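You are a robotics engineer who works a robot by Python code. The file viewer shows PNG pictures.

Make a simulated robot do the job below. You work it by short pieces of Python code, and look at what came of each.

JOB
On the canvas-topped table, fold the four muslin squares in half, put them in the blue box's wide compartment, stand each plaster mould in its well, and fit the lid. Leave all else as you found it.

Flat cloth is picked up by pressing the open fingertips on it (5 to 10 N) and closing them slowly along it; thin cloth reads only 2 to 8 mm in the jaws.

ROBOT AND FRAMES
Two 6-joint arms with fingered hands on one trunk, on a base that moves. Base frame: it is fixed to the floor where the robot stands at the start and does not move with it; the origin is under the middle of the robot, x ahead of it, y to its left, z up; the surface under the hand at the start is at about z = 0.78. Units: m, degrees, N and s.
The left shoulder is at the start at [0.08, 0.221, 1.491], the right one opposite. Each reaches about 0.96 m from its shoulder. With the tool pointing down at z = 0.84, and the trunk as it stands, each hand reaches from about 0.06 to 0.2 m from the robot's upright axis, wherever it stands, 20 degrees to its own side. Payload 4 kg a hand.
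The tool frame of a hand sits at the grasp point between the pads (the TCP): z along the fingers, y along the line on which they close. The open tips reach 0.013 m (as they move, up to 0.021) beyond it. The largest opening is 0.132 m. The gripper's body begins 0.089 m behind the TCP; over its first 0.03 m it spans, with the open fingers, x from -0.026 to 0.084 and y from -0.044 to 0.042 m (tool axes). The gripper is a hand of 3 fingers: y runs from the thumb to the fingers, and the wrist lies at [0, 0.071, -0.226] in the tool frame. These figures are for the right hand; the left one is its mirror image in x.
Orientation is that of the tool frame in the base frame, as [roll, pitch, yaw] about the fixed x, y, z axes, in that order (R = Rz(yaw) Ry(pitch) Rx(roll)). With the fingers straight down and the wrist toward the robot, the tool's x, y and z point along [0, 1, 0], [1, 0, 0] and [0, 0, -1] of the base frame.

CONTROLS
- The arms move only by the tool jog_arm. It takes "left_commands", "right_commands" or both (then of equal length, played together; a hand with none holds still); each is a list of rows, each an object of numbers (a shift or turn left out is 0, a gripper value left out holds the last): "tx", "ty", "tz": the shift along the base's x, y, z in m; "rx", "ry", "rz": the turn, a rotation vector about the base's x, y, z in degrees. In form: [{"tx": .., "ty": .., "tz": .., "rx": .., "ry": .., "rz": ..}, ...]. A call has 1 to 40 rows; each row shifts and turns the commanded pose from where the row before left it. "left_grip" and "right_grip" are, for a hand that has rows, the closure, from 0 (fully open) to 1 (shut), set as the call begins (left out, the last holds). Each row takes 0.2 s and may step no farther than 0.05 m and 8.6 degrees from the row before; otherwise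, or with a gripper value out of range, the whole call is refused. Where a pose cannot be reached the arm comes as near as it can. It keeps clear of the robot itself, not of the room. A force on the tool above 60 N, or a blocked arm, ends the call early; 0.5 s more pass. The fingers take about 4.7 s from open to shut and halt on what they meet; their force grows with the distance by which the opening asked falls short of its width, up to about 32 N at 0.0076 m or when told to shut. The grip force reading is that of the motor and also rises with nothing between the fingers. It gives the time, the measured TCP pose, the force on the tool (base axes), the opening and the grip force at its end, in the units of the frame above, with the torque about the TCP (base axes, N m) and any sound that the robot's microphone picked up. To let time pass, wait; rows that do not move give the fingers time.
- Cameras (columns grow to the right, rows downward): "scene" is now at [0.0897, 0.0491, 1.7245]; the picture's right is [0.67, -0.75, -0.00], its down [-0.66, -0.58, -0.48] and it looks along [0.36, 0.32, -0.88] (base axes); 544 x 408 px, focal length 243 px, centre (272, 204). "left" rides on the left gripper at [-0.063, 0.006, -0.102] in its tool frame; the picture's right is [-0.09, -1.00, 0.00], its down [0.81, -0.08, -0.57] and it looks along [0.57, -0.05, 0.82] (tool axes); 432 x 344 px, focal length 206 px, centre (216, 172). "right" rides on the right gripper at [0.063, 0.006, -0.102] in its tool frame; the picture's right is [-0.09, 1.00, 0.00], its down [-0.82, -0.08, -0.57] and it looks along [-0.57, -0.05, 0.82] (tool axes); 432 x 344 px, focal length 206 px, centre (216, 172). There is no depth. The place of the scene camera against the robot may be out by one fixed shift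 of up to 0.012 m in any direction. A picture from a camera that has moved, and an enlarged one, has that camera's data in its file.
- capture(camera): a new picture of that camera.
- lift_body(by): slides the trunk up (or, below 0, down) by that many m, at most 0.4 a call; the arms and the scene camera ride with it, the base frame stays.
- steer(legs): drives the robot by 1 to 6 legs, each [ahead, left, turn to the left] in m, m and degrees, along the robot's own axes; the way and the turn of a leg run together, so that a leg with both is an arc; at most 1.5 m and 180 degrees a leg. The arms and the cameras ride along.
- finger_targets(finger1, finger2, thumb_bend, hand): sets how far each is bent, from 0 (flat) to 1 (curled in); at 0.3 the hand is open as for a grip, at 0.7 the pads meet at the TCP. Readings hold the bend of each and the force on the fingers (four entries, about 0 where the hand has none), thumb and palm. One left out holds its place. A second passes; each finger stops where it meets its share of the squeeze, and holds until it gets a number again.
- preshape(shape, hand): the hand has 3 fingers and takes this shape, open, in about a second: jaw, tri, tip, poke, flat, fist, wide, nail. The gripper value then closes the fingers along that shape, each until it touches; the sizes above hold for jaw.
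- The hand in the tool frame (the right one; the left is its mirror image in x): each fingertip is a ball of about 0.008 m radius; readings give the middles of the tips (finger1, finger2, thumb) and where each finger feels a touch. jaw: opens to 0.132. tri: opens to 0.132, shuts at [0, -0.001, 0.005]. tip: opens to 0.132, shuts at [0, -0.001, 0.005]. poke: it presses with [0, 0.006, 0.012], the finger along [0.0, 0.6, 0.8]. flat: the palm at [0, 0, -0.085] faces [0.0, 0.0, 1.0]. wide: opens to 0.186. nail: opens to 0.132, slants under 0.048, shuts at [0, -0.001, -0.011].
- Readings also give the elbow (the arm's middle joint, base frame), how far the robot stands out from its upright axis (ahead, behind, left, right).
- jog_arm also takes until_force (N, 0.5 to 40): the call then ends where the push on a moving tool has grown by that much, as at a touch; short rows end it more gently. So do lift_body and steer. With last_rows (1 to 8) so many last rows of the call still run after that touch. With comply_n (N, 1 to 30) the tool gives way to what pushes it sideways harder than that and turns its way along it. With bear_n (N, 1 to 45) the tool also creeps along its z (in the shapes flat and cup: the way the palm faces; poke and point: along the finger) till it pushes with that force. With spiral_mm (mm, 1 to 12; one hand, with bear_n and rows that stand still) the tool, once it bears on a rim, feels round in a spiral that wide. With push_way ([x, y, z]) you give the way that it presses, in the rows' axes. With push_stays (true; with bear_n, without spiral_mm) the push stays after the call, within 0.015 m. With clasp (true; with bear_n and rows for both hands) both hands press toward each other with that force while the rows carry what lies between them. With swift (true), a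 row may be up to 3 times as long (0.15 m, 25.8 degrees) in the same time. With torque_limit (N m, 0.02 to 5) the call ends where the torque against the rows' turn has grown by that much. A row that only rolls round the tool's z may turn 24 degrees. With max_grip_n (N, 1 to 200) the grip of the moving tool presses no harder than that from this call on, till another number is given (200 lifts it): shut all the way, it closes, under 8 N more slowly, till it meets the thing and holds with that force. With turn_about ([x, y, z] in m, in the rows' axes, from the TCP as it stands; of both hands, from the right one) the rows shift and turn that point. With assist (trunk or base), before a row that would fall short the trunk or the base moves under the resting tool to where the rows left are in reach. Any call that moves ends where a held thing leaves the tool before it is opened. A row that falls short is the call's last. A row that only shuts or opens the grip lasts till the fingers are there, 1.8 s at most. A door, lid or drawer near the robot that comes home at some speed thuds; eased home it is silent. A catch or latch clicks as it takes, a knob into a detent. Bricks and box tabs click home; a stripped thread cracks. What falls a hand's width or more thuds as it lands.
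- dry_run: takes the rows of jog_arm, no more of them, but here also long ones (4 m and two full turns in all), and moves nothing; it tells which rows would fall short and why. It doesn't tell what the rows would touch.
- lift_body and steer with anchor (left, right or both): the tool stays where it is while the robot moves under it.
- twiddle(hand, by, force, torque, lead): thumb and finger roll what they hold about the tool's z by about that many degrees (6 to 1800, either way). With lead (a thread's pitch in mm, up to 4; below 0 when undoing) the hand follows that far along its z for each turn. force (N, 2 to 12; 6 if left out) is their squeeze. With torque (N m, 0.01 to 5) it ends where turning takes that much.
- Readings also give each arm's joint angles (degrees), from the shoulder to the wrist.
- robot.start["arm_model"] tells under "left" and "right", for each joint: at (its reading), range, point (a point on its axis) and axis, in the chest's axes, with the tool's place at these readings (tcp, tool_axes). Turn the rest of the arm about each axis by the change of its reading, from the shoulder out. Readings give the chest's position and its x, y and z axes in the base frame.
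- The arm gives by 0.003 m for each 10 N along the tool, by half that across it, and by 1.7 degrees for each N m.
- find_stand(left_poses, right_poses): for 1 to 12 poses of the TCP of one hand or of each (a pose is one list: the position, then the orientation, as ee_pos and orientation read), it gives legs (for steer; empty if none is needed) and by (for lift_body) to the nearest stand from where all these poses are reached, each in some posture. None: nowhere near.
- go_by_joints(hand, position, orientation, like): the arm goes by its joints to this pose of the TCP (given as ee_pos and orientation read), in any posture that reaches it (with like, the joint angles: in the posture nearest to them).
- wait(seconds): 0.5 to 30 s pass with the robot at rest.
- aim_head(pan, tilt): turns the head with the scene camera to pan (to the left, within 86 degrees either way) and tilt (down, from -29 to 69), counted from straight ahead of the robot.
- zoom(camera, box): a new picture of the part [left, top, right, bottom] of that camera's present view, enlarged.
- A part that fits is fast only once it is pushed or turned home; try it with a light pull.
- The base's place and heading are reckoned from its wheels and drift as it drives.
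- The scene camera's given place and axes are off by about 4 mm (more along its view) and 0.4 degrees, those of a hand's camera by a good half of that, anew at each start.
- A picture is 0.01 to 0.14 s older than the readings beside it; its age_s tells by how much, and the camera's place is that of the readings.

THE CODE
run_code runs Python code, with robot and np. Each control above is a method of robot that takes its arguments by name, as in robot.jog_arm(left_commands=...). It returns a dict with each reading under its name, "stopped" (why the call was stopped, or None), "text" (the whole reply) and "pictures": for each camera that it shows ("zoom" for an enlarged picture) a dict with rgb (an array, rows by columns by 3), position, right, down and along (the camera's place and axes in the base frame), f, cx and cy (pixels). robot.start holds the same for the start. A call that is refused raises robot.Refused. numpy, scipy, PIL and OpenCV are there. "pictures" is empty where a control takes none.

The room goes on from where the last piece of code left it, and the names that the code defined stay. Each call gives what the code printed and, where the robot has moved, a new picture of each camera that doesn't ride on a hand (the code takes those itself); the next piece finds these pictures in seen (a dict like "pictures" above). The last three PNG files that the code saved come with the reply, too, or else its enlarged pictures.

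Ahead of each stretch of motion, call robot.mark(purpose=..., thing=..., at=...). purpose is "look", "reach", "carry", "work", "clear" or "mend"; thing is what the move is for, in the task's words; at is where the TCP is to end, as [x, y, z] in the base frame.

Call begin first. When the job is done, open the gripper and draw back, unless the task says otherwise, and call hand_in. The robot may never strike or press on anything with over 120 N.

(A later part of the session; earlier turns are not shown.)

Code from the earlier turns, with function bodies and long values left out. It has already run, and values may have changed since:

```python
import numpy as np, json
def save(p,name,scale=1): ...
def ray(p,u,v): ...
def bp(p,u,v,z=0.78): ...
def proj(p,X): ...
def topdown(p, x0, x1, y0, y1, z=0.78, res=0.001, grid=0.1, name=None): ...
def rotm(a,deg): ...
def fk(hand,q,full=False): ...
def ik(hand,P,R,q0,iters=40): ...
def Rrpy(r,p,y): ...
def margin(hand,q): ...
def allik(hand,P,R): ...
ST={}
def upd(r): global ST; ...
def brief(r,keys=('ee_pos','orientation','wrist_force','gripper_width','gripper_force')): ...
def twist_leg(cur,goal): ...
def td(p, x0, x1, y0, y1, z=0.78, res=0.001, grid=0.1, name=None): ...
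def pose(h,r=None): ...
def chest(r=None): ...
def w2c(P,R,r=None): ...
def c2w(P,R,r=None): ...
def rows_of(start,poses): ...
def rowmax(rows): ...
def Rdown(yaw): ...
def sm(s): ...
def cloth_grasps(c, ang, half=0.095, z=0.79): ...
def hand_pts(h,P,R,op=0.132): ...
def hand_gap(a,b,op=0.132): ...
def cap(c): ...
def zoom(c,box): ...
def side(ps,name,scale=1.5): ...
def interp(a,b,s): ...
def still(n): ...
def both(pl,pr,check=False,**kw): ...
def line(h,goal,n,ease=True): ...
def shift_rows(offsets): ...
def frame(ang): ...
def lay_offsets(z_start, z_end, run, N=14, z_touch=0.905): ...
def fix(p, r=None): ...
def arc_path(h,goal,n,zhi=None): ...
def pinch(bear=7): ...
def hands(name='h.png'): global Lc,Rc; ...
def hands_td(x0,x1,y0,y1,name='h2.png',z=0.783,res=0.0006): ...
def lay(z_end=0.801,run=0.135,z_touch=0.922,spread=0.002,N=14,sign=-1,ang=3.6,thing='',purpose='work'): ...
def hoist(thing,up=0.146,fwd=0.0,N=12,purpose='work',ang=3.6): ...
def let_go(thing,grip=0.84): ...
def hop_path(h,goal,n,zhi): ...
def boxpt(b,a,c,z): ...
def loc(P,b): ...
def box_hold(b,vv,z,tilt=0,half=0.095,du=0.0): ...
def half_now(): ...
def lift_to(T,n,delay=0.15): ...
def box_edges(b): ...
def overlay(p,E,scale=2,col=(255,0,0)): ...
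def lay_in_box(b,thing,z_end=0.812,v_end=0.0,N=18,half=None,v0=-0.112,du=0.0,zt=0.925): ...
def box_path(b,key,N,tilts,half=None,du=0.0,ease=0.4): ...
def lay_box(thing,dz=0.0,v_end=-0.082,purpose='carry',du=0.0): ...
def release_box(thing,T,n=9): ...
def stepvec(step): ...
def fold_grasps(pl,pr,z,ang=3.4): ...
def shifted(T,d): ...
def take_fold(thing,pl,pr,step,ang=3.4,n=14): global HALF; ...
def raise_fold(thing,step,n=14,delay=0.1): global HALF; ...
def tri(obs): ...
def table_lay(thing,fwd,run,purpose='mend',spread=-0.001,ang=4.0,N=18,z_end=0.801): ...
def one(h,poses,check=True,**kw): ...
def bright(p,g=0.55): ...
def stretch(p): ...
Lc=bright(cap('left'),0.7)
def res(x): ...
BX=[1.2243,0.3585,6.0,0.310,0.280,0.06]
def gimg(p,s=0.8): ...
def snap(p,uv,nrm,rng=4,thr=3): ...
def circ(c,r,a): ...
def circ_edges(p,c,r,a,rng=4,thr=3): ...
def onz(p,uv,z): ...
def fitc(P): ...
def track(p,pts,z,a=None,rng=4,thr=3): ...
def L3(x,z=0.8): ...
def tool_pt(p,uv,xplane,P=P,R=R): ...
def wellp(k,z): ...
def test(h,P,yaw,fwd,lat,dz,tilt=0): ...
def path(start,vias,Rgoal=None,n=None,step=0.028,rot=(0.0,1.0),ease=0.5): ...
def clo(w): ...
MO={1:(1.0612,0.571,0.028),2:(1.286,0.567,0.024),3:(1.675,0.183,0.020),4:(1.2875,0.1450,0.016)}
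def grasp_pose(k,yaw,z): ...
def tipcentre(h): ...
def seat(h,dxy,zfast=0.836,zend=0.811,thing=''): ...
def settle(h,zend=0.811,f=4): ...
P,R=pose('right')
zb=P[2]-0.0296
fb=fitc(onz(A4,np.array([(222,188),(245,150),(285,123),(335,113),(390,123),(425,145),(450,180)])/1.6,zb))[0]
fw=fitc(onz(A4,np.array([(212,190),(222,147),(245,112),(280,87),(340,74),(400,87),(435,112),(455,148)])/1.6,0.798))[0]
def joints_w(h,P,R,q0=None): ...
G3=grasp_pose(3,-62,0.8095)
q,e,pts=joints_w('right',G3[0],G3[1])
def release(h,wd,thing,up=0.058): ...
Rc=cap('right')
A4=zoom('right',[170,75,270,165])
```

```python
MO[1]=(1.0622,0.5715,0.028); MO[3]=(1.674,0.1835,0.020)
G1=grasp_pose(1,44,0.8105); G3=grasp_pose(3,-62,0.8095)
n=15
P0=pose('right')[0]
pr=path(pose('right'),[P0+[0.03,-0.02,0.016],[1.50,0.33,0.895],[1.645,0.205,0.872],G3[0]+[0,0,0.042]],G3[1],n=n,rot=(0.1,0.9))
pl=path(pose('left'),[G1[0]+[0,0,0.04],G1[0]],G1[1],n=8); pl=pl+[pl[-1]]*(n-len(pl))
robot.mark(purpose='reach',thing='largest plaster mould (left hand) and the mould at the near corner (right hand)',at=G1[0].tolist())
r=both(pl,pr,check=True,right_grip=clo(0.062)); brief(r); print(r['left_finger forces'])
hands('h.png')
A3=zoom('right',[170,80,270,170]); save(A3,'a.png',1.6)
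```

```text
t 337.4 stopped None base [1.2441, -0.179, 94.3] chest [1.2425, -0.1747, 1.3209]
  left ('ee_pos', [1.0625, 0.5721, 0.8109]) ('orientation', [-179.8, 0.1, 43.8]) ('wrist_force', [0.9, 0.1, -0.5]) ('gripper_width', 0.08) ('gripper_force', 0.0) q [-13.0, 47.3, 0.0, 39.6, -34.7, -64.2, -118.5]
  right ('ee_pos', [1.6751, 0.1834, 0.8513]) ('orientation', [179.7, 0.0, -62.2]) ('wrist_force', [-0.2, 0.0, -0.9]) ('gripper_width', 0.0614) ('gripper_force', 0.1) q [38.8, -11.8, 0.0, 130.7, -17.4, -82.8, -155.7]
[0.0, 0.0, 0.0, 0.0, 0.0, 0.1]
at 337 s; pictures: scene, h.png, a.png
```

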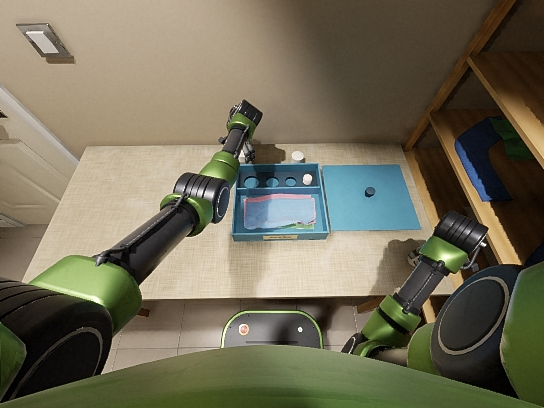

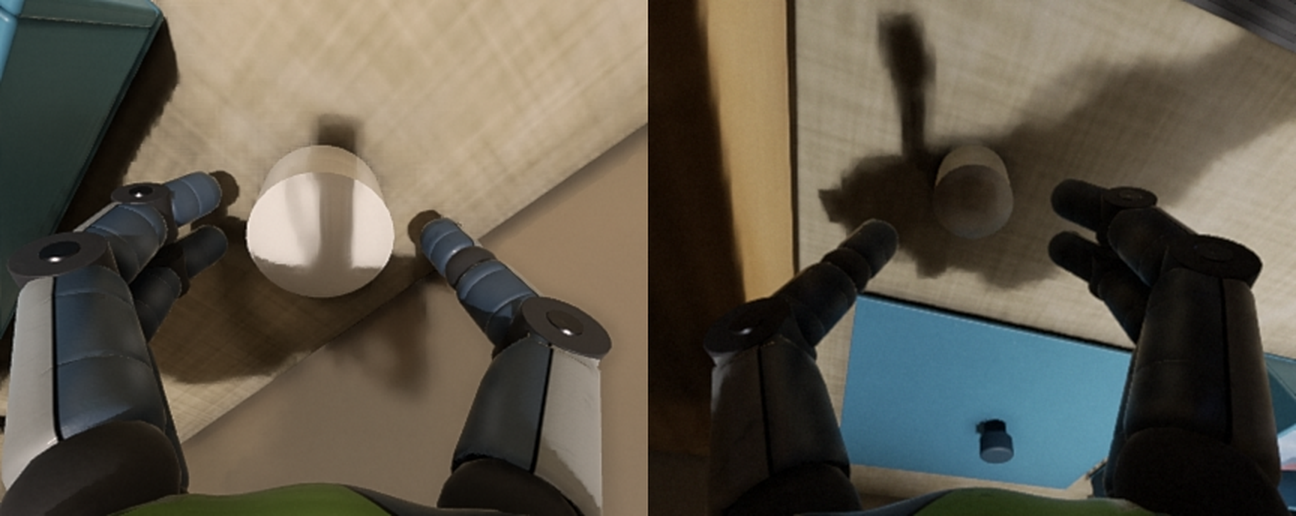

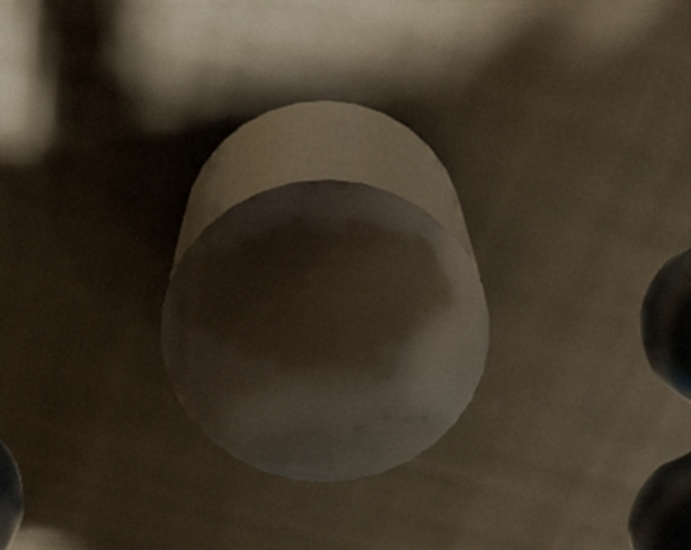

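```python
x,sd,q=track(A3,np.array([(162,330),(325,180),(489,330),(325,481)])/1.6,0.812,thr=0.7); print('m3',x,sd)
print('m3 bottom',fitc(onz(A3,np.array([(192,190),(235,132),(325,100),(410,130),(455,185)])/1.6,0.78)))
V6={'R':Rc,'L':Lc}
V6['knob']=zoom('right',[200,268,262,318]); V6['edge']=zoom('right',[125,180,325,330])
V6['lidS']=fix(zoom('scene',[315,152,435,242]))
side([V6['knob'],V6['edge']],'a.png',1.6); save(V6['lidS'],'b.png',2)
```

```text
m3 [1.6728 0.1854 0.0199] 5.605459702505476e-05
m3 bottom (array([1.6727, 0.1853, 0.0201]), np.float64(8.125453500591666e-05))
at 337 s; pictures: a.png, b.png
```

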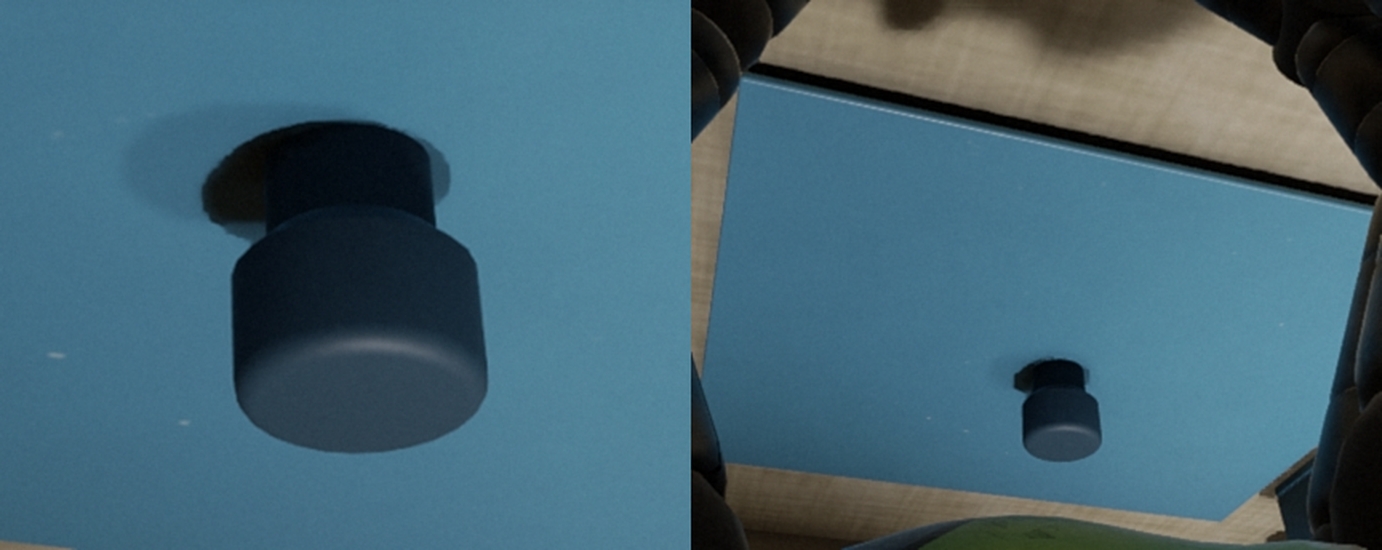

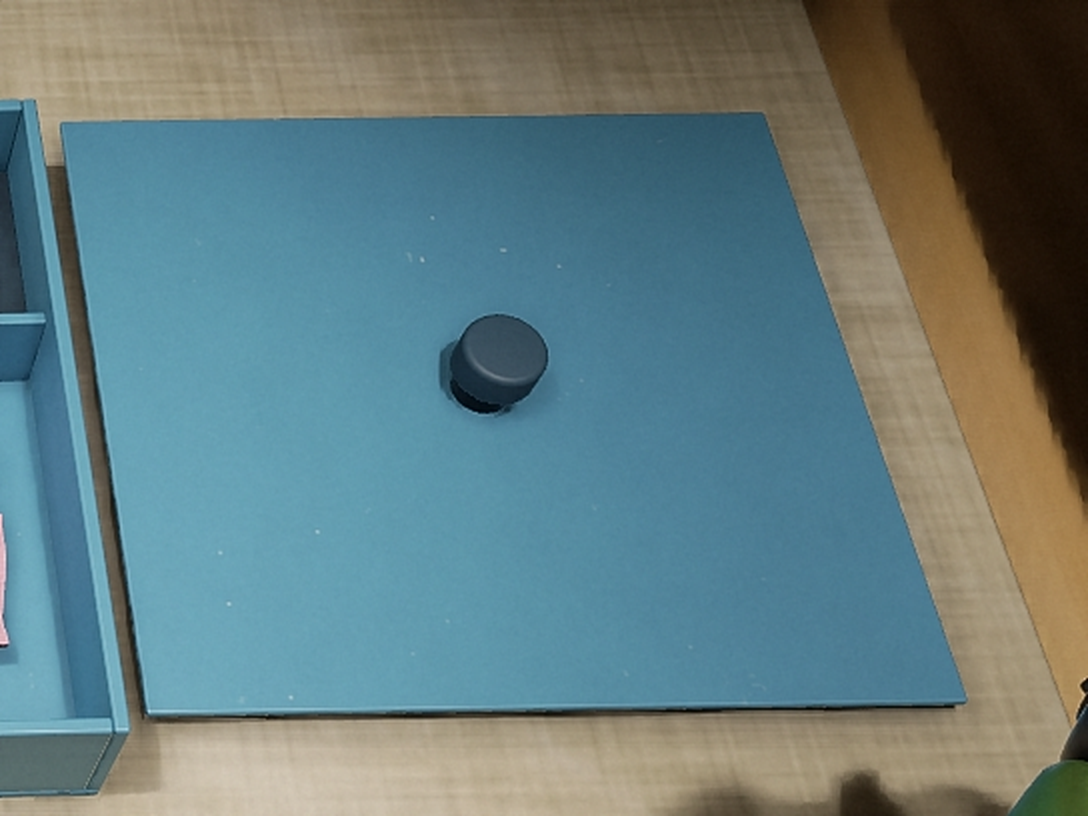

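```python
MO[3]=(1.6728,0.1854,0.020); G3=grasp_pose(3,-62,0.8095)
robot.mark(purpose='reach',thing='plaster moulds',at=G3[0].tolist())
r=one('right',path(pose('right'),[G3[0]],G3[1],n=4))
r=upd(robot.jog_arm(left_commands=still(2),right_commands=still(2),left_grip=1,right_grip=1,max_grip_n=11)); brief(r)
for h in ('left','right'): print(r[h+'_fingertips'],r[h+'_finger forces'],tipcentre(h))
B1=zoom('left',[150,85,280,210]); PB1=pose('left'); B3=zoom('right',[170,100,275,200]); PB3=pose('right')
side([B1,B3],'a.png',1.6)
```

```text
t 341.4 stopped None base [1.2441, -0.179, 94.3] chest [1.2424, -0.1745, 1.3209]
  left ('ee_pos', [1.0621, 0.5713, 0.8111]) ('orientation', [-179.9, 0.1, 43.8]) ('wrist_force', [0.7, 0.2, -1.0]) ('gripper_width', 0.0494) ('gripper_force', 11.0) q [-13.0, 47.0, 0.0, 40.2, -34.6, -64.5, -118.7]
  right ('ee_pos', [1.6736, 0.1859, 0.8091]) ('orientation', [-179.9, -0.4, -61.7]) ('wrist_force', [-0.7, 0.0, -0.4]) ('gripper_width', 0.0341) ('gripper_force', 10.7) q [37.9, -14.1, 0.0, 125.2, -18.6, -75.2, -153.0]
[[-0.0118, 0.0328, 0.0047], [0.0116, 0.0333, 0.0051], [0.0, -0.0334, 0.0049]] [4.7, 5.7, 0.1, 0.0, 10.5, 0.1] [0.0006 0.0009 0.0343]
[[0.0118, 0.0248, 0.0046], [-0.0121, 0.0239, 0.0046], [0.0, -0.0247, 0.002]] [5.6, 4.4, 0.1, 0.0, 10.2, 0.1] [0.0007 0.0013 0.026 ]
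at 341 s; pictures: scene, a.png
```

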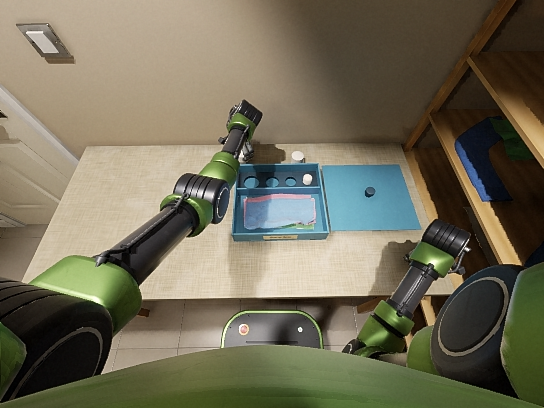

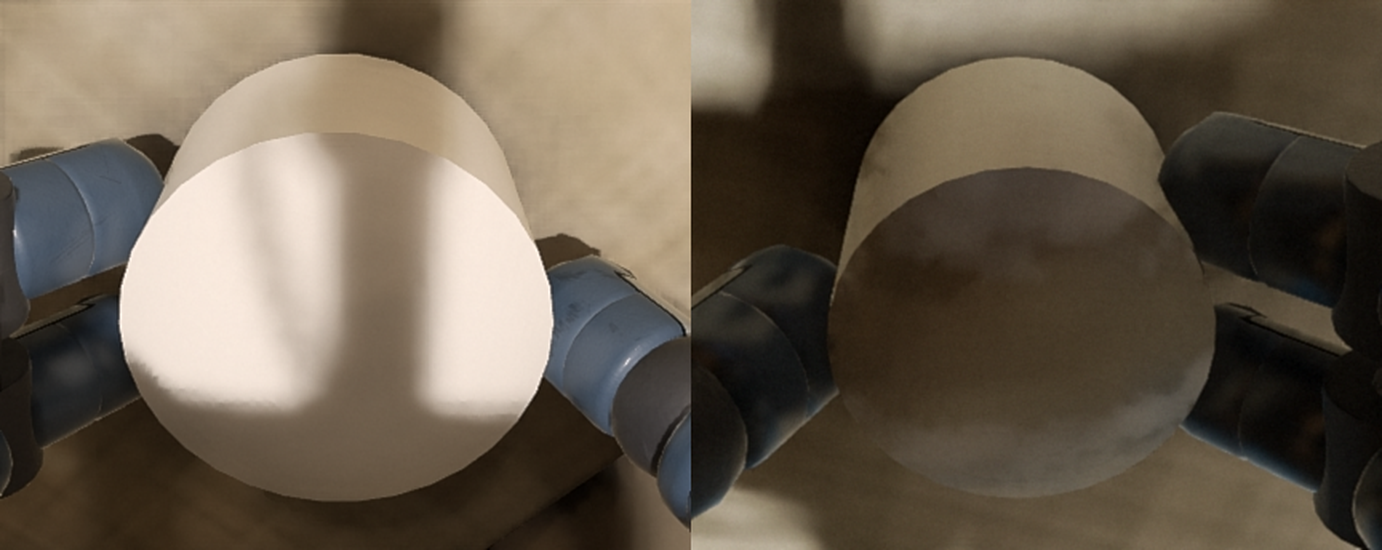

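```python
R1=Rdown(57); tgt=np.array([1.116,0.437,0.890])-R1[:,1]*0.001
P0=pose('left')[0]; Q0=pose('right')[0]
n=13
pl=path(pose('left'),[P0+[0,-0.002,0.045],P0+[0.012,-0.03,0.082],[1.10,0.475,0.897],tgt],R1,n=n,rot=(0.2,1.0))
pr=path(pose('right'),[Q0+[-0.002,0.002,0.04],Q0+[-0.04,0.04,0.085],[1.47,0.40,0.90]],Rdown(-52),n=n,rot=(0.3,1.0))
print(min(hand_gap(a,b,0.06) for a,b in zip(pl,pr)))
robot.mark(purpose='carry',thing='largest plaster mould',at=wellp(1,0.816).tolist())
r=both(pl,pr,check=True); brief(r)
for h in ('left','right'): print(r[h+'_fingertips'],r[h+'_finger forces'],tipcentre(h))
hands('h.png')
A1=zoom('left',[150,60,280,200]); save(A1,'a.png',2)
```

```text
0.11930919574814572
t 344.5 stopped None base [1.2441, -0.179, 94.3] chest [1.2422, -0.174, 1.3209]
  left ('ee_pos', [1.1147, 0.438, 0.8904]) ('orientation', [-179.8, 0.0, 57.3]) ('wrist_force', [0.2, -0.1, -2.4]) ('gripper_width', 0.0494) ('gripper_force', 10.7) q [-21.7, 27.9, 0.0, 87.0, -39.1, -99.5, -117.5]
  right ('ee_pos', [1.47, 0.4005, 0.9001]) ('orientation', [-179.7, 0.2, -52.2]) ('wrist_force', [-0.7, -0.1, -1.6]) ('gripper_width', 0.0341) ('gripper_force', 10.9) q [-1.2, 14.5, 0.0, 109.4, -33.5, -97.8, -134.6]
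[[-0.0118, 0.0328, 0.0047], [0.0116, 0.0333, 0.0051], [0.0, -0.0334, 0.0049]] [4.9, 5.7, 0.1, 0.0, 10.5, 0.1] [0.0006 0.0009 0.0343]
[[0.0118, 0.0248, 0.0046], [-0.0121, 0.0239, 0.0046], [0.0, -0.0247, 0.002]] [5.6, 4.4, 0.0, 0.0, 10.0, 0.0] [0.0007 0.0013 0.026 ]
at 345 s; pictures: scene, h.png, a.png
```

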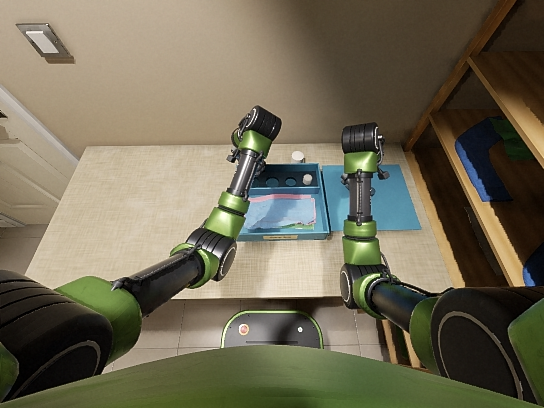

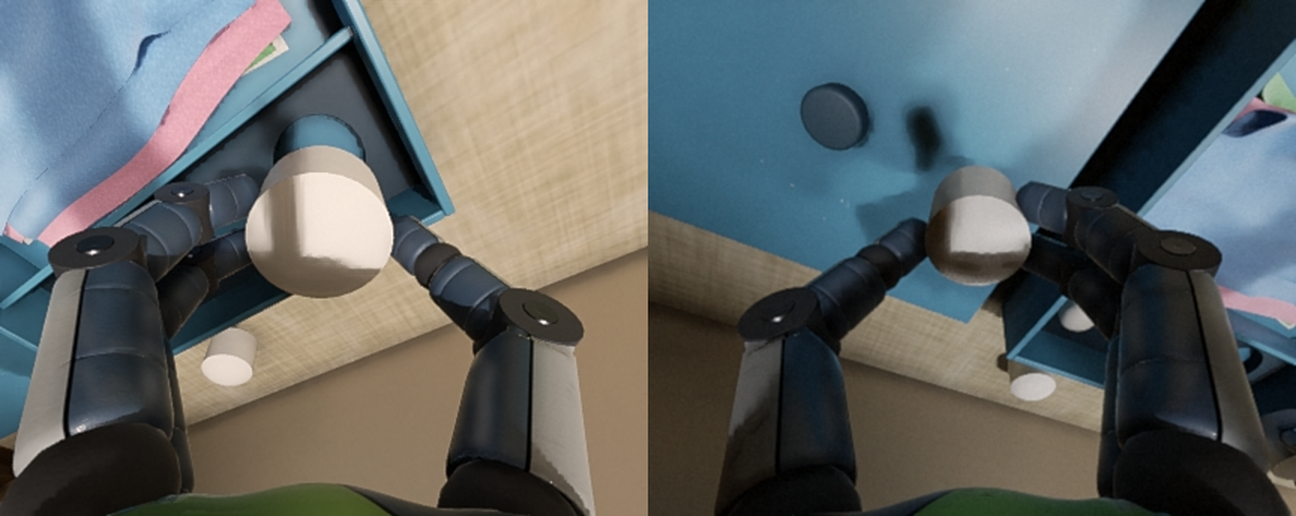

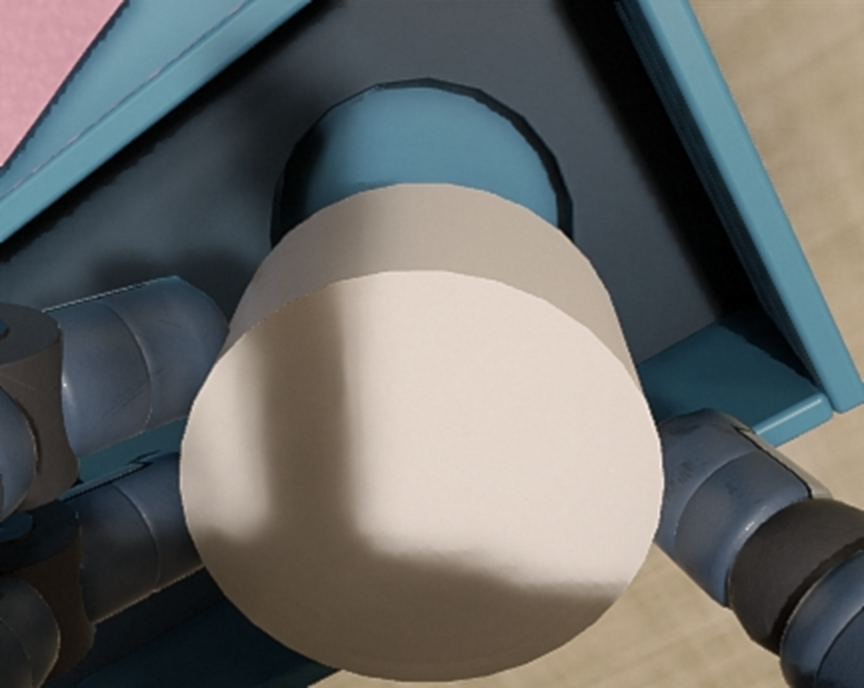

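```python
P,R=pose('left'); zb=P[2]-0.0311
fb=fitc(onz(A1,np.array([(245,297),(275,245),(340,200),(420,182),(500,197),(570,240),(610,295)])/2,zb)); print('foot',fb,R.T@(np.r_[fb[0][:2],zb]-P))
ft,sd,q=track(A1,np.array([(180,480),(420,270),(663,480),(420,681)])/2,zb+0.032); print('top',ft,sd)
fw=fitc(onz(A1,np.array([(272,235),(273,195),(293,143),(330,107),(375,86),(428,78),(478,88),(525,117),(560,160),(574,210)])/2,0.798)); print('well',fw)
print('wall/div',[loc(a,BX) for a in onz(A1,np.array([(823,392),(640,10)])/2,0.84)],[loc(a,BX) for a in onz(A1,np.array([(305,3),(3,238)])/2,0.827)])
V7={'R':Rc,'L':Lc}; V7['knob']=zoom('right',[90,45,160,110]); save(V7['knob'],'a.png',1.6)
P,R=pose('left')
for nm,uv,xp in [('f1 dip',(181,193),-0.021),('f1 pip',(94,250),-0.022),('th pip',(542,316),-0.011)]:
    print(nm,tool_pt(Lc,((uv[0])/1.5,uv[1]/1.5),xp,P,R))
```

```text
foot (array([1.1152, 0.4377, 0.0282]), np.float64(0.00014173394298680237)) [0.     0.0007 0.0311]
top [1.1157 0.4378 0.0284] 8.607097551857721e-05
well (array([1.116 , 0.437 , 0.0295]), np.float64(0.00023115677041186386))
wall/div [array([-0.149 ,  0.1354,  0.84  ]), array([-0.1491,  0.068 ,  0.84  ])] [array([-0.1101,  0.0432,  0.827 ]), array([-0.0479,  0.0431,  0.827 ])]
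f1 dip [-0.021   0.0461 -0.0113]
f1 pip [-0.022   0.0518 -0.0458]
th pip [-0.011  -0.0566 -0.045 ]
at 345 s; pictures: a.png
```

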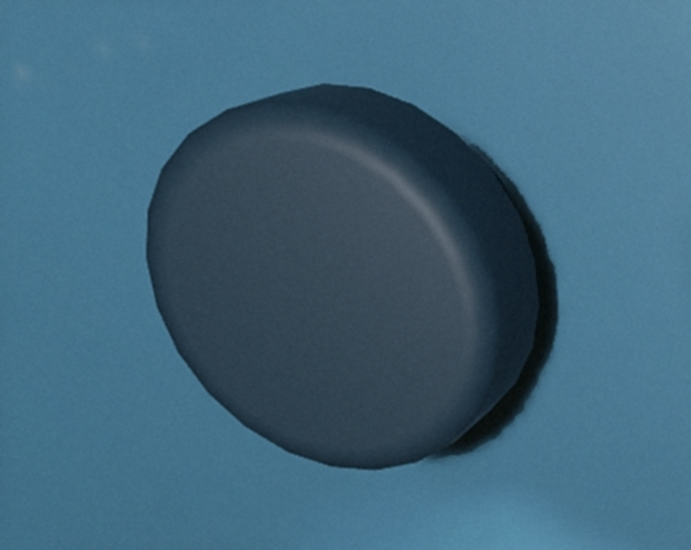

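```python
r=seat('left',(0.0006,-0.0007),zfast=0.8365,thing='largest plaster mould')
A1=zoom('left',[150,70,280,200]); Lc=cap('left'); side([A1,Lc],'a.png',1.8)
```

```text
t 345.8 stopped None base [1.2441, -0.179, 94.3] chest [1.2422, -0.1741, 1.3209]
  left ('ee_pos', [1.1154, 0.4366, 0.8371]) ('orientation', [179.7, -0.2, 57.3]) ('wrist_force', [0.1, -0.1, -1.2]) ('gripper_width', 0.0494) ('gripper_force', 10.8) q [-21.6, 25.6, 0.0, 81.7, -38.1, -93.5, -112.6]
  right ('ee_pos', [1.47, 0.4005, 0.8999]) ('orientation', [-179.7, 0.2, -52.2]) ('wrist_force', [-0.8, -0.2, -1.6]) ('gripper_width', 0.0341) ('gripper_force', 10.8) q [-1.2, 14.5, 0.0, 109.4, -33.5, -97.7, -134.6]
at 346 s; pictures: scene, a.png
```

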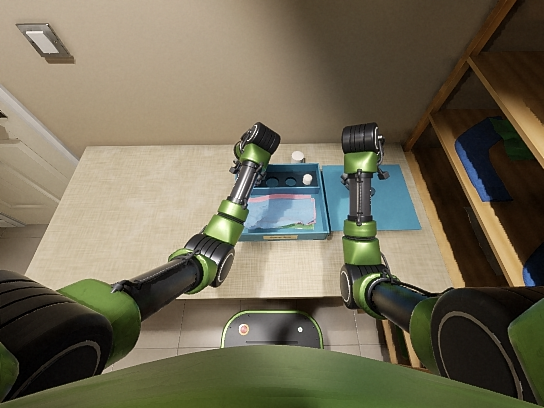

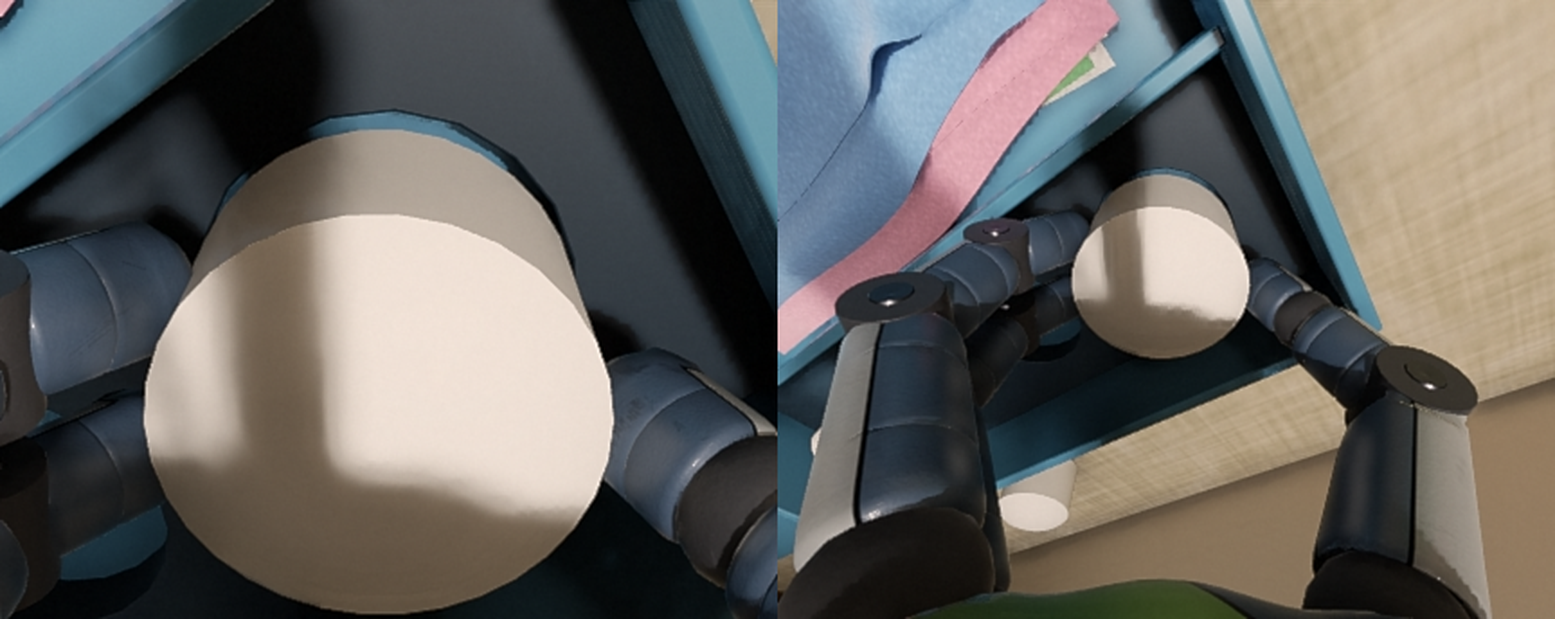

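```python
P,R=pose('left'); zb=P[2]-0.0311
fb=fitc(onz(A1,np.array([(215,228),(245,182),(300,143),(378,128),(450,140),(510,175),(550,225)])/1.8,zb))[0]
fw=fitc(onz(A1,np.array([(225,195),(243,173),(300,128),(340,115),(393,109),(455,120),(505,148),(548,198),(574,260)])/1.8,0.798))[0]
print(fb,fw,fw[:2]-fb[:2])
d=fw[:2]-fb[:2]
if np.linalg.norm(d)<0.002:
    n=7; rows=[dict(tz=float((0.812-P[2])/n)) for k in range(n)]
    rows[0].update(tx=float(d[0]*0.7),ty=float(d[1]*0.7))
    r=upd(robot.jog_arm(left_commands=rows,until_force=4)); brief(r); print(r['left_finger forces'],r['left_fingertips'],r['left_ft_torque'])
    A1=zoom('left',[150,70,280,200]); Lc=cap('left'); side([A1,Lc],'a.png',1.8)
```

```text
[1.1156 0.4351 0.0271] [1.1157 0.4367 0.0289] [0.0002 0.0016]
t 348.0 stopped stopped in row 7 (left hand): the force on the tool changed by as much as was asked; the commanded pose now lies on the row's line, as far along as the tool got base [1.2441, -0.179, 94.3] chest [1.2422, -0.1742, 1.3209]
  left ('ee_pos', [1.1153, 0.439, 0.816]) ('orientation', [179.7, -0.2, 57.3]) ('wrist_force', [-0.1, 0.3, -0.5]) ('gripper_width', 0.0496) ('gripper_force', 10.6) q [-21.5, 25.5, 0.0, 78.4, -38.0, -90.7, -110.5]
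  right ('ee_pos', [1.4699, 0.4005, 0.8998]) ('orientation', [-179.7, 0.2, -52.2]) ('wrist_force', [-0.7, 0.2, -1.3]) ('gripper_width', 0.0336) ('gripper_force', 11.1) q [-1.2, 14.5, 0.0, 109.4, -33.5, -97.7, -134.6]
[6.0, 5.5, 0.1, 0.0, 11.3, 0.0] [[-0.0119, 0.0317, 0.0054], [0.0116, 0.0333, 0.0051], [0.0, -0.0334, 0.0049]] [-0.02, 0.03, 0.03]
at 348 s; pictures: scene, a.png
```

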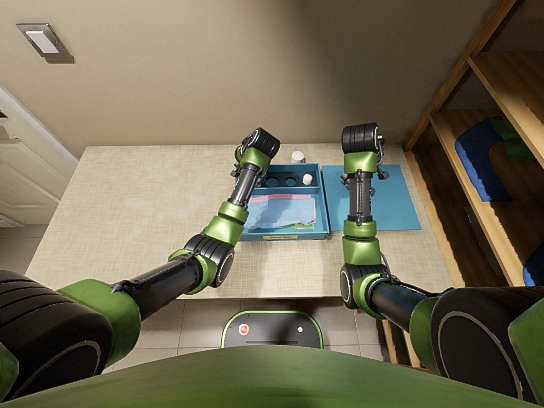

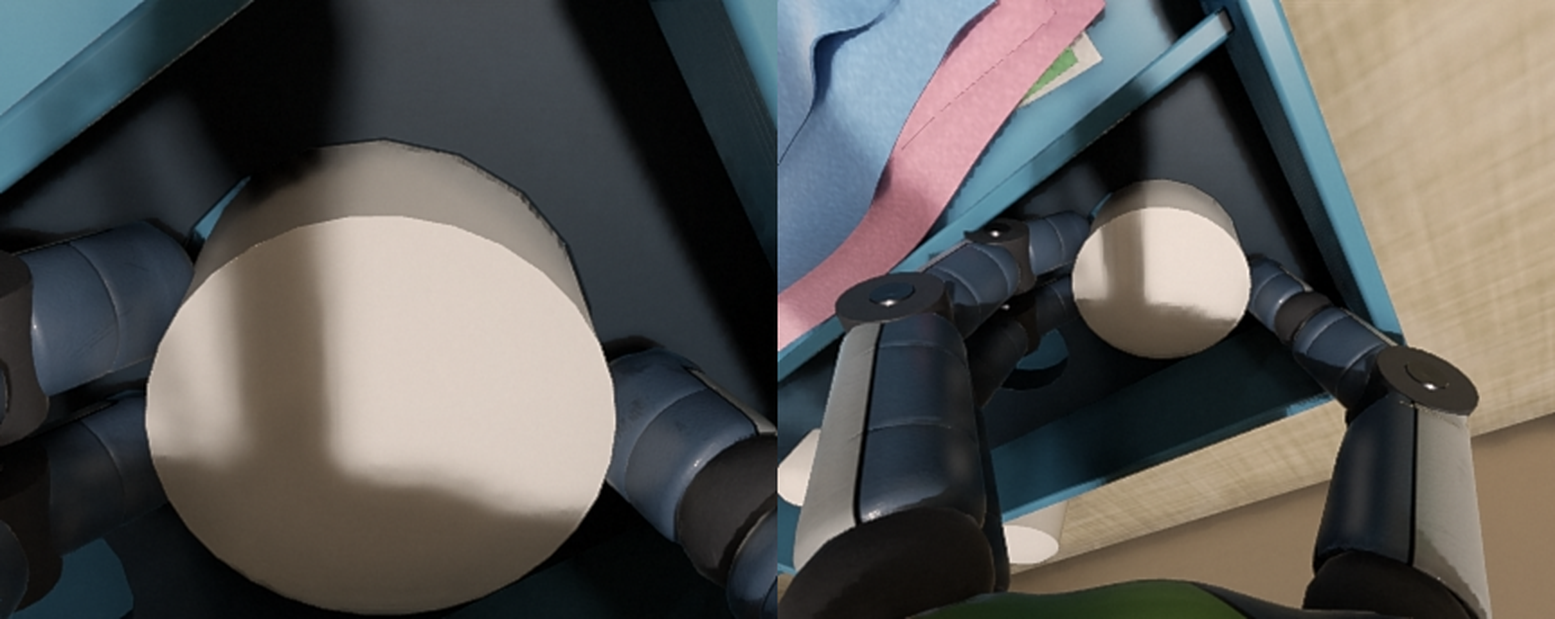

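```python
r=release('left',0.0548,'largest plaster mould')
A1=zoom('left',[150,55,280,185]); Lc=cap('left'); side([A1,Lc],'a.png',1.6)
```

```text
t 348.8 stopped None base [1.2441, -0.179, 94.3] chest [1.2423, -0.1741, 1.3209]
  left ('ee_pos', [1.1151, 0.4381, 0.8164]) ('orientation', [179.8, -0.2, 57.4]) ('wrist_force', [0.7, 1.5, -0.3]) ('gripper_width', 0.0532) ('gripper_force', 0.0) q [-21.5, 25.3, 0.0, 78.7, -38.0, -90.9, -110.5]
  right ('ee_pos', [1.47, 0.4005, 0.9]) ('orientation', [-179.7, 0.2, -52.2]) ('wrist_force', [-0.5, 0.2, -1.3]) ('gripper_width', 0.0336) ('gripper_force', 10.8) q [-1.2, 14.5, 0.0, 109.4, -33.5, -97.7, -134.6]
[3.5, 0.1, 0.1, 0.0, 1.2, 0.0] [[-0.0119, 0.0338, 0.005], [0.0116, 0.0348, 0.0047], [-0.0004, -0.0355, 0.0041]]
t 350.8 stopped None base [1.2441, -0.179, 94.3] chest [1.2422, -0.1742, 1.3209]
  left ('ee_pos', [1.1152, 0.4381, 0.8742]) ('orientation', [179.7, -0.2, 57.3]) ('wrist_force', [0.3, 0.2, -1.4]) ('gripper_width', 0.055) ('gripper_force', 0.1) q [-21.5, 27.2, 0.0, 85.5, -38.4, -97.6, -115.9]
  right ('ee_pos', [1.47, 0.4005, 0.9]) ('orientation', [-179.7, 0.2, -52.2]) ('wrist_force', [-0.8, 0.3, -1.3]) ('gripper_width', 0.0336) ('gripper_force', 11.2) q [-1.2, 14.5, 0.0, 109.4, -33.5, -97.7, -134.6]
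at 351 s; pictures: scene, a.png
```

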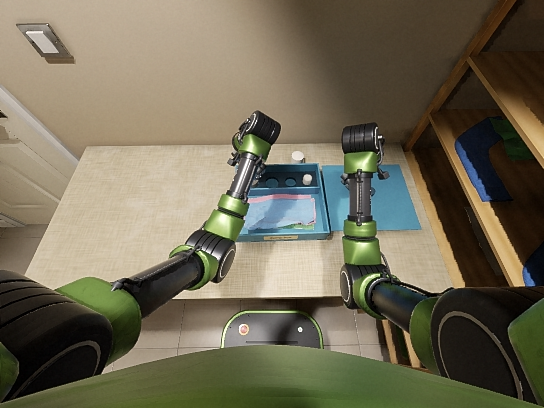

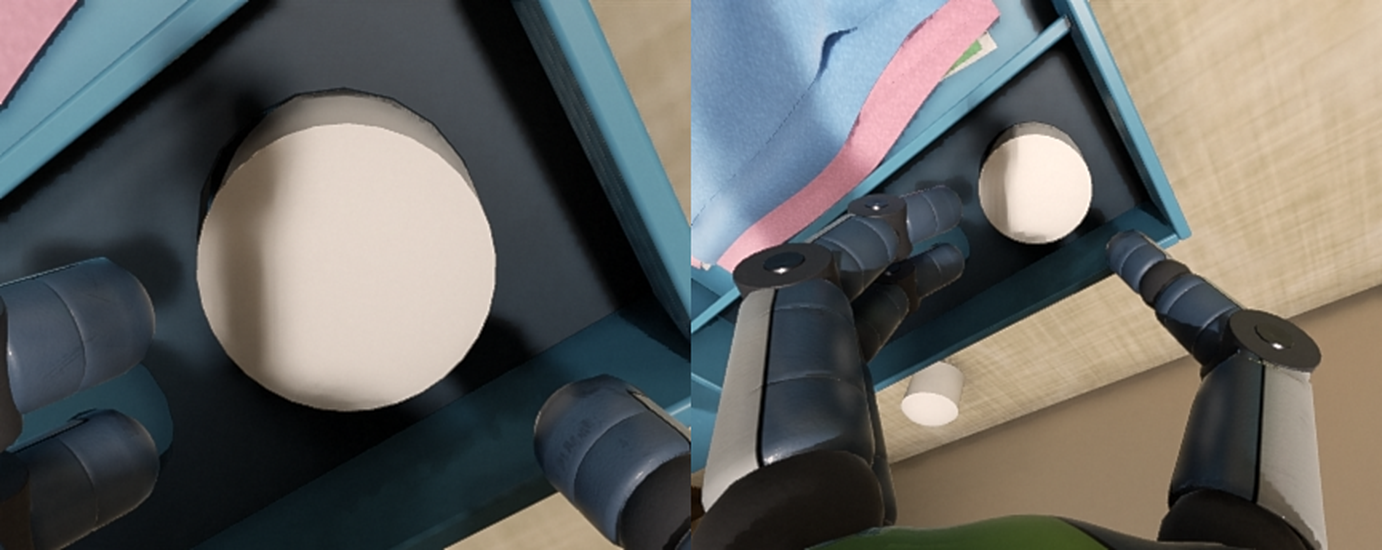

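```python
R3=Rdown(-52); tgt=np.array([1.2637,0.4518,0.888])-R3[:,1]*0.0013
P0=pose('left')[0]; Q0=pose('right')[0]
n=12
pl=path(pose('left'),[P0+[-0.03,-0.012,0.022],[0.99,0.365,0.895],[0.925,0.33,0.865]],Rdown(10),n=n,rot=(0.0,0.95))
pr=[pose('right')]*2+path(pose('right'),[[1.33,0.44,0.897],tgt],R3,n=n-2)
print(min(hand_gap(a,b,0.1) for a,b in zip(pl,pr)))
robot.mark(purpose='carry',thing='third-largest plaster mould',at=wellp(3,0.815).tolist())
r=both(pl,pr,check=True,left_grip=0.0); brief(r)
print(r['right_fingertips'],r['right_finger forces'],tipcentre('right'))
hands('h.png')
A3=zoom('right',[165,70,275,200]); save(A3,'a.png',2)
```

```text
0.12925130454995132
Traceback (most recent call last):
  File "code125", line 8, in <module>
    r=both(pl,pr,check=True,left_grip=0.0); brief(r)
  File "code14", line 10, in both
    if 'every row is in reach' not in t: raise RuntimeError(t)
                                         ^^^^^^^^^^^^^^^^^^^^^
RuntimeError: left hand would fall short: row 10, 11, 12 (row 10: joint 6 at its end (1 is at the shoulder); short by 0.014 m and 3.0 degrees; no clear posture reaches the last pose from here; it does with the base 0.071 m ahead and 0.071 to the left; it does with the tool turned by [12.0, -9.0, 0.0] degrees about the base axes; with assist the robot looks for a place from which the rows are in reach)
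left fingertips at the last pose, as now bent (base frame): [[0.92, 0.293, 0.859], [0.943, 0.298, 0.859], [0.919, 0.365, 0.86]]
right fingertips at the last pose, as now bent (base frame): [[1.253, 0.428, 0.883], [1.238, 0.447, 0.884], [1.284, 0.467, 0.884]]
at 351 s; pictures: scene
```

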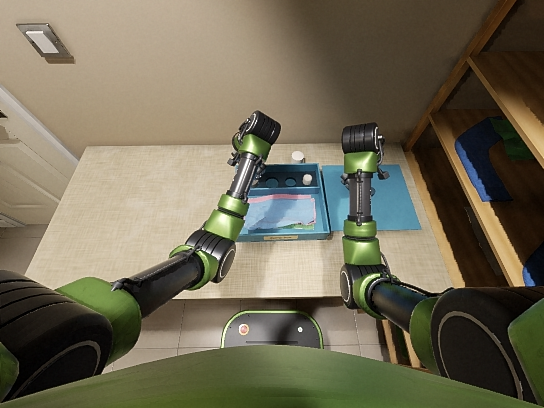

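```python
pl=path(pose('left'),[P0+[-0.03,-0.012,0.022],[0.99,0.365,0.895],[0.925,0.33,0.865]],Rdown(26),n=n,rot=(0.0,0.95))
print(min(hand_gap(a,b,0.1) for a,b in zip(pl,pr)))
robot.mark(purpose='carry',thing='third-largest plaster mould',at=wellp(3,0.815).tolist())
r=both(pl,pr,check=True,left_grip=0.0); brief(r)
print(r['right_fingertips'],r['right_finger forces'],tipcentre('right'))
hands('h.png')
A3=zoom('right',[165,70,275,200]); save(A3,'a.png',2)
```

```text
0.1290717298658981
t 354.4 stopped None base [1.2441, -0.179, 94.3] chest [1.2408, -0.1745, 1.3209]
  left ('ee_pos', [0.9251, 0.3306, 0.864]) ('orientation', [179.9, -0.1, 26.0]) ('wrist_force', [0.5, 0.0, -1.0]) ('gripper_width', 0.1318) ('gripper_force', 0.0) q [4.4, 4.9, 0.0, 115.5, -11.0, -81.8, -165.1]
  right ('ee_pos', [1.2639, 0.4528, 0.8876]) ('orientation', [-180.0, 0.3, -52.2]) ('wrist_force', [0.1, 0.1, -1.4]) ('gripper_width', 0.0338) ('gripper_force', 11.0) q [-22.4, 29.4, 0.0, 84.2, -40.0, -100.9, -113.2]
[[0.0125, 0.0246, 0.005], [-0.0116, 0.0234, 0.0051], [-0.0002, -0.0235, 0.0042]] [5.6, 5.2, 0.1, 0.1, 10.7, 0.0] [0.0016 0.0018 0.0253]
at 354 s; pictures: scene, h.png, a.png
```

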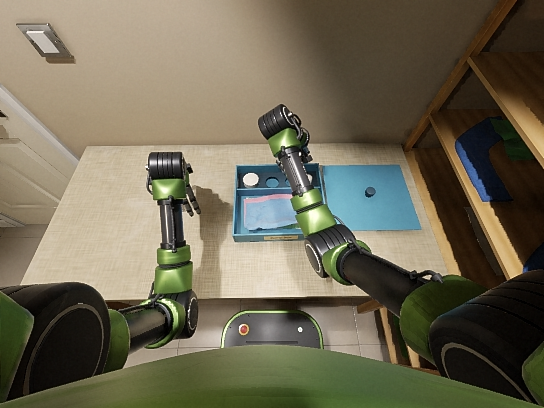

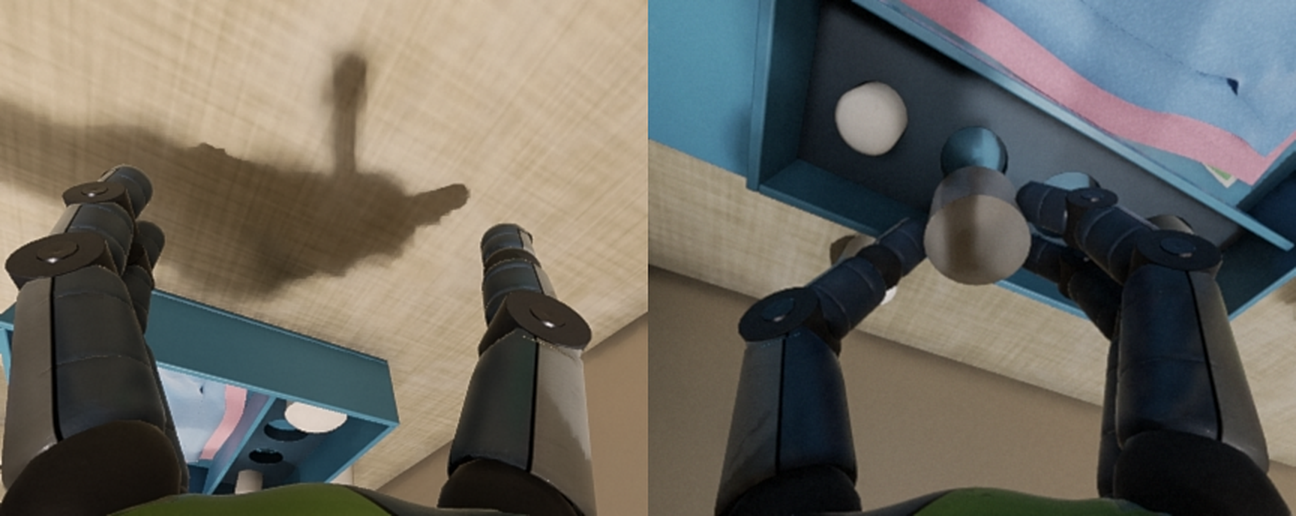

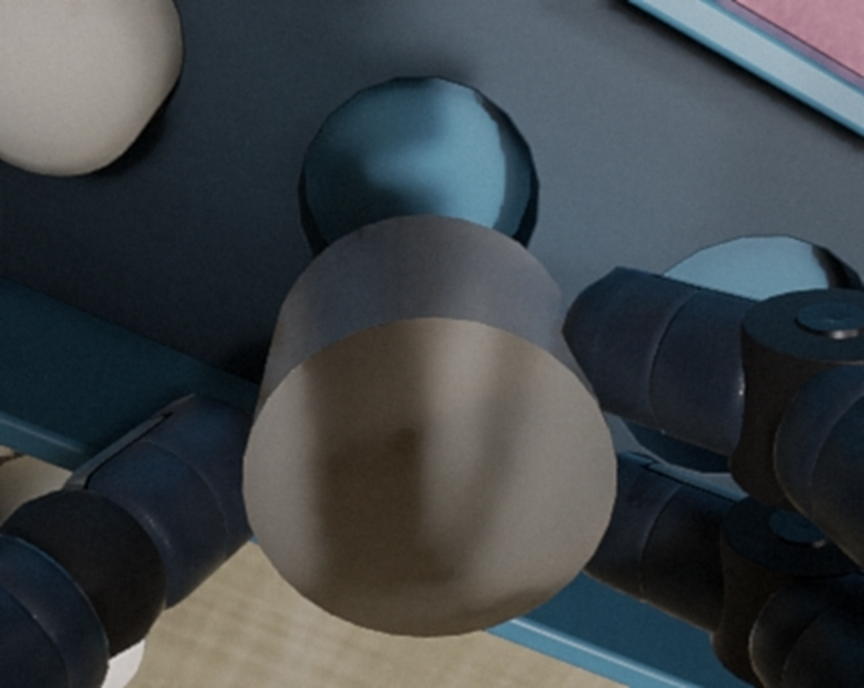

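```python
P,R=pose('right'); zb=P[2]-0.0291
fb=fitc(onz(A3,np.array([(280,312),(305,265),(355,228),(425,214),(495,229),(540,260),(563,300)])/2,zb)); print('foot',fb,R.T@(np.r_[fb[0][:2],zb]-P))
ft,sd,q=track(A3,np.array([(243,480),(430,317),(617,475),(430,636)])/2,zb+0.032,thr=1); print('top',ft,sd)
fw=fitc(onz(A3,np.array([(311,250),(298,195),(305,152),(330,113),(360,91),(420,76),(480,93),(525,137),(539,185),(528,245)])/2,0.798)); print('well',fw)
d=fw[0][:2]-0.5*(fb[0][:2]+ft[:2]); print(d)
if np.linalg.norm(d)<0.004:
    r=seat('right',d,zfast=0.8345,thing='third-largest plaster mould')
    A3=zoom('right',[160,85,280,200]); Rc=cap('right'); side([A3,Rc],'a.png',1.8)
```

```text
foot (array([1.2619, 0.4516, 0.0197]), np.float64(0.00011673558890167974)) [-0.0001  0.0023  0.0291]
top [1.2616 0.4515 0.0202] 7.800580800317959e-05
well (array([1.2627, 0.4509, 0.0213]), np.float64(0.0001053065242631004))
[ 0.0009 -0.0006]
t 355.7 stopped None base [1.2441, -0.179, 94.3] chest [1.2408, -0.1746, 1.3209]
  left ('ee_pos', [0.9254, 0.3302, 0.8643]) ('orientation', [179.9, -0.1, 26.0]) ('wrist_force', [0.6, -0.2, -0.7]) ('gripper_width', 0.1318) ('gripper_force', 0.0) q [4.4, 4.9, 0.0, 115.6, -11.0, -81.9, -165.0]
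  right ('ee_pos', [1.2644, 0.4516, 0.8348]) ('orientation', [179.8, -0.3, -52.2]) ('wrist_force', [0.1, 0.0, -0.6]) ('gripper_width', 0.0338) ('gripper_force', 10.9) q [-22.4, 27.6, 0.0, 78.1, -39.2, -95.2, -108.5]
at 356 s; pictures: scene, a.png
```

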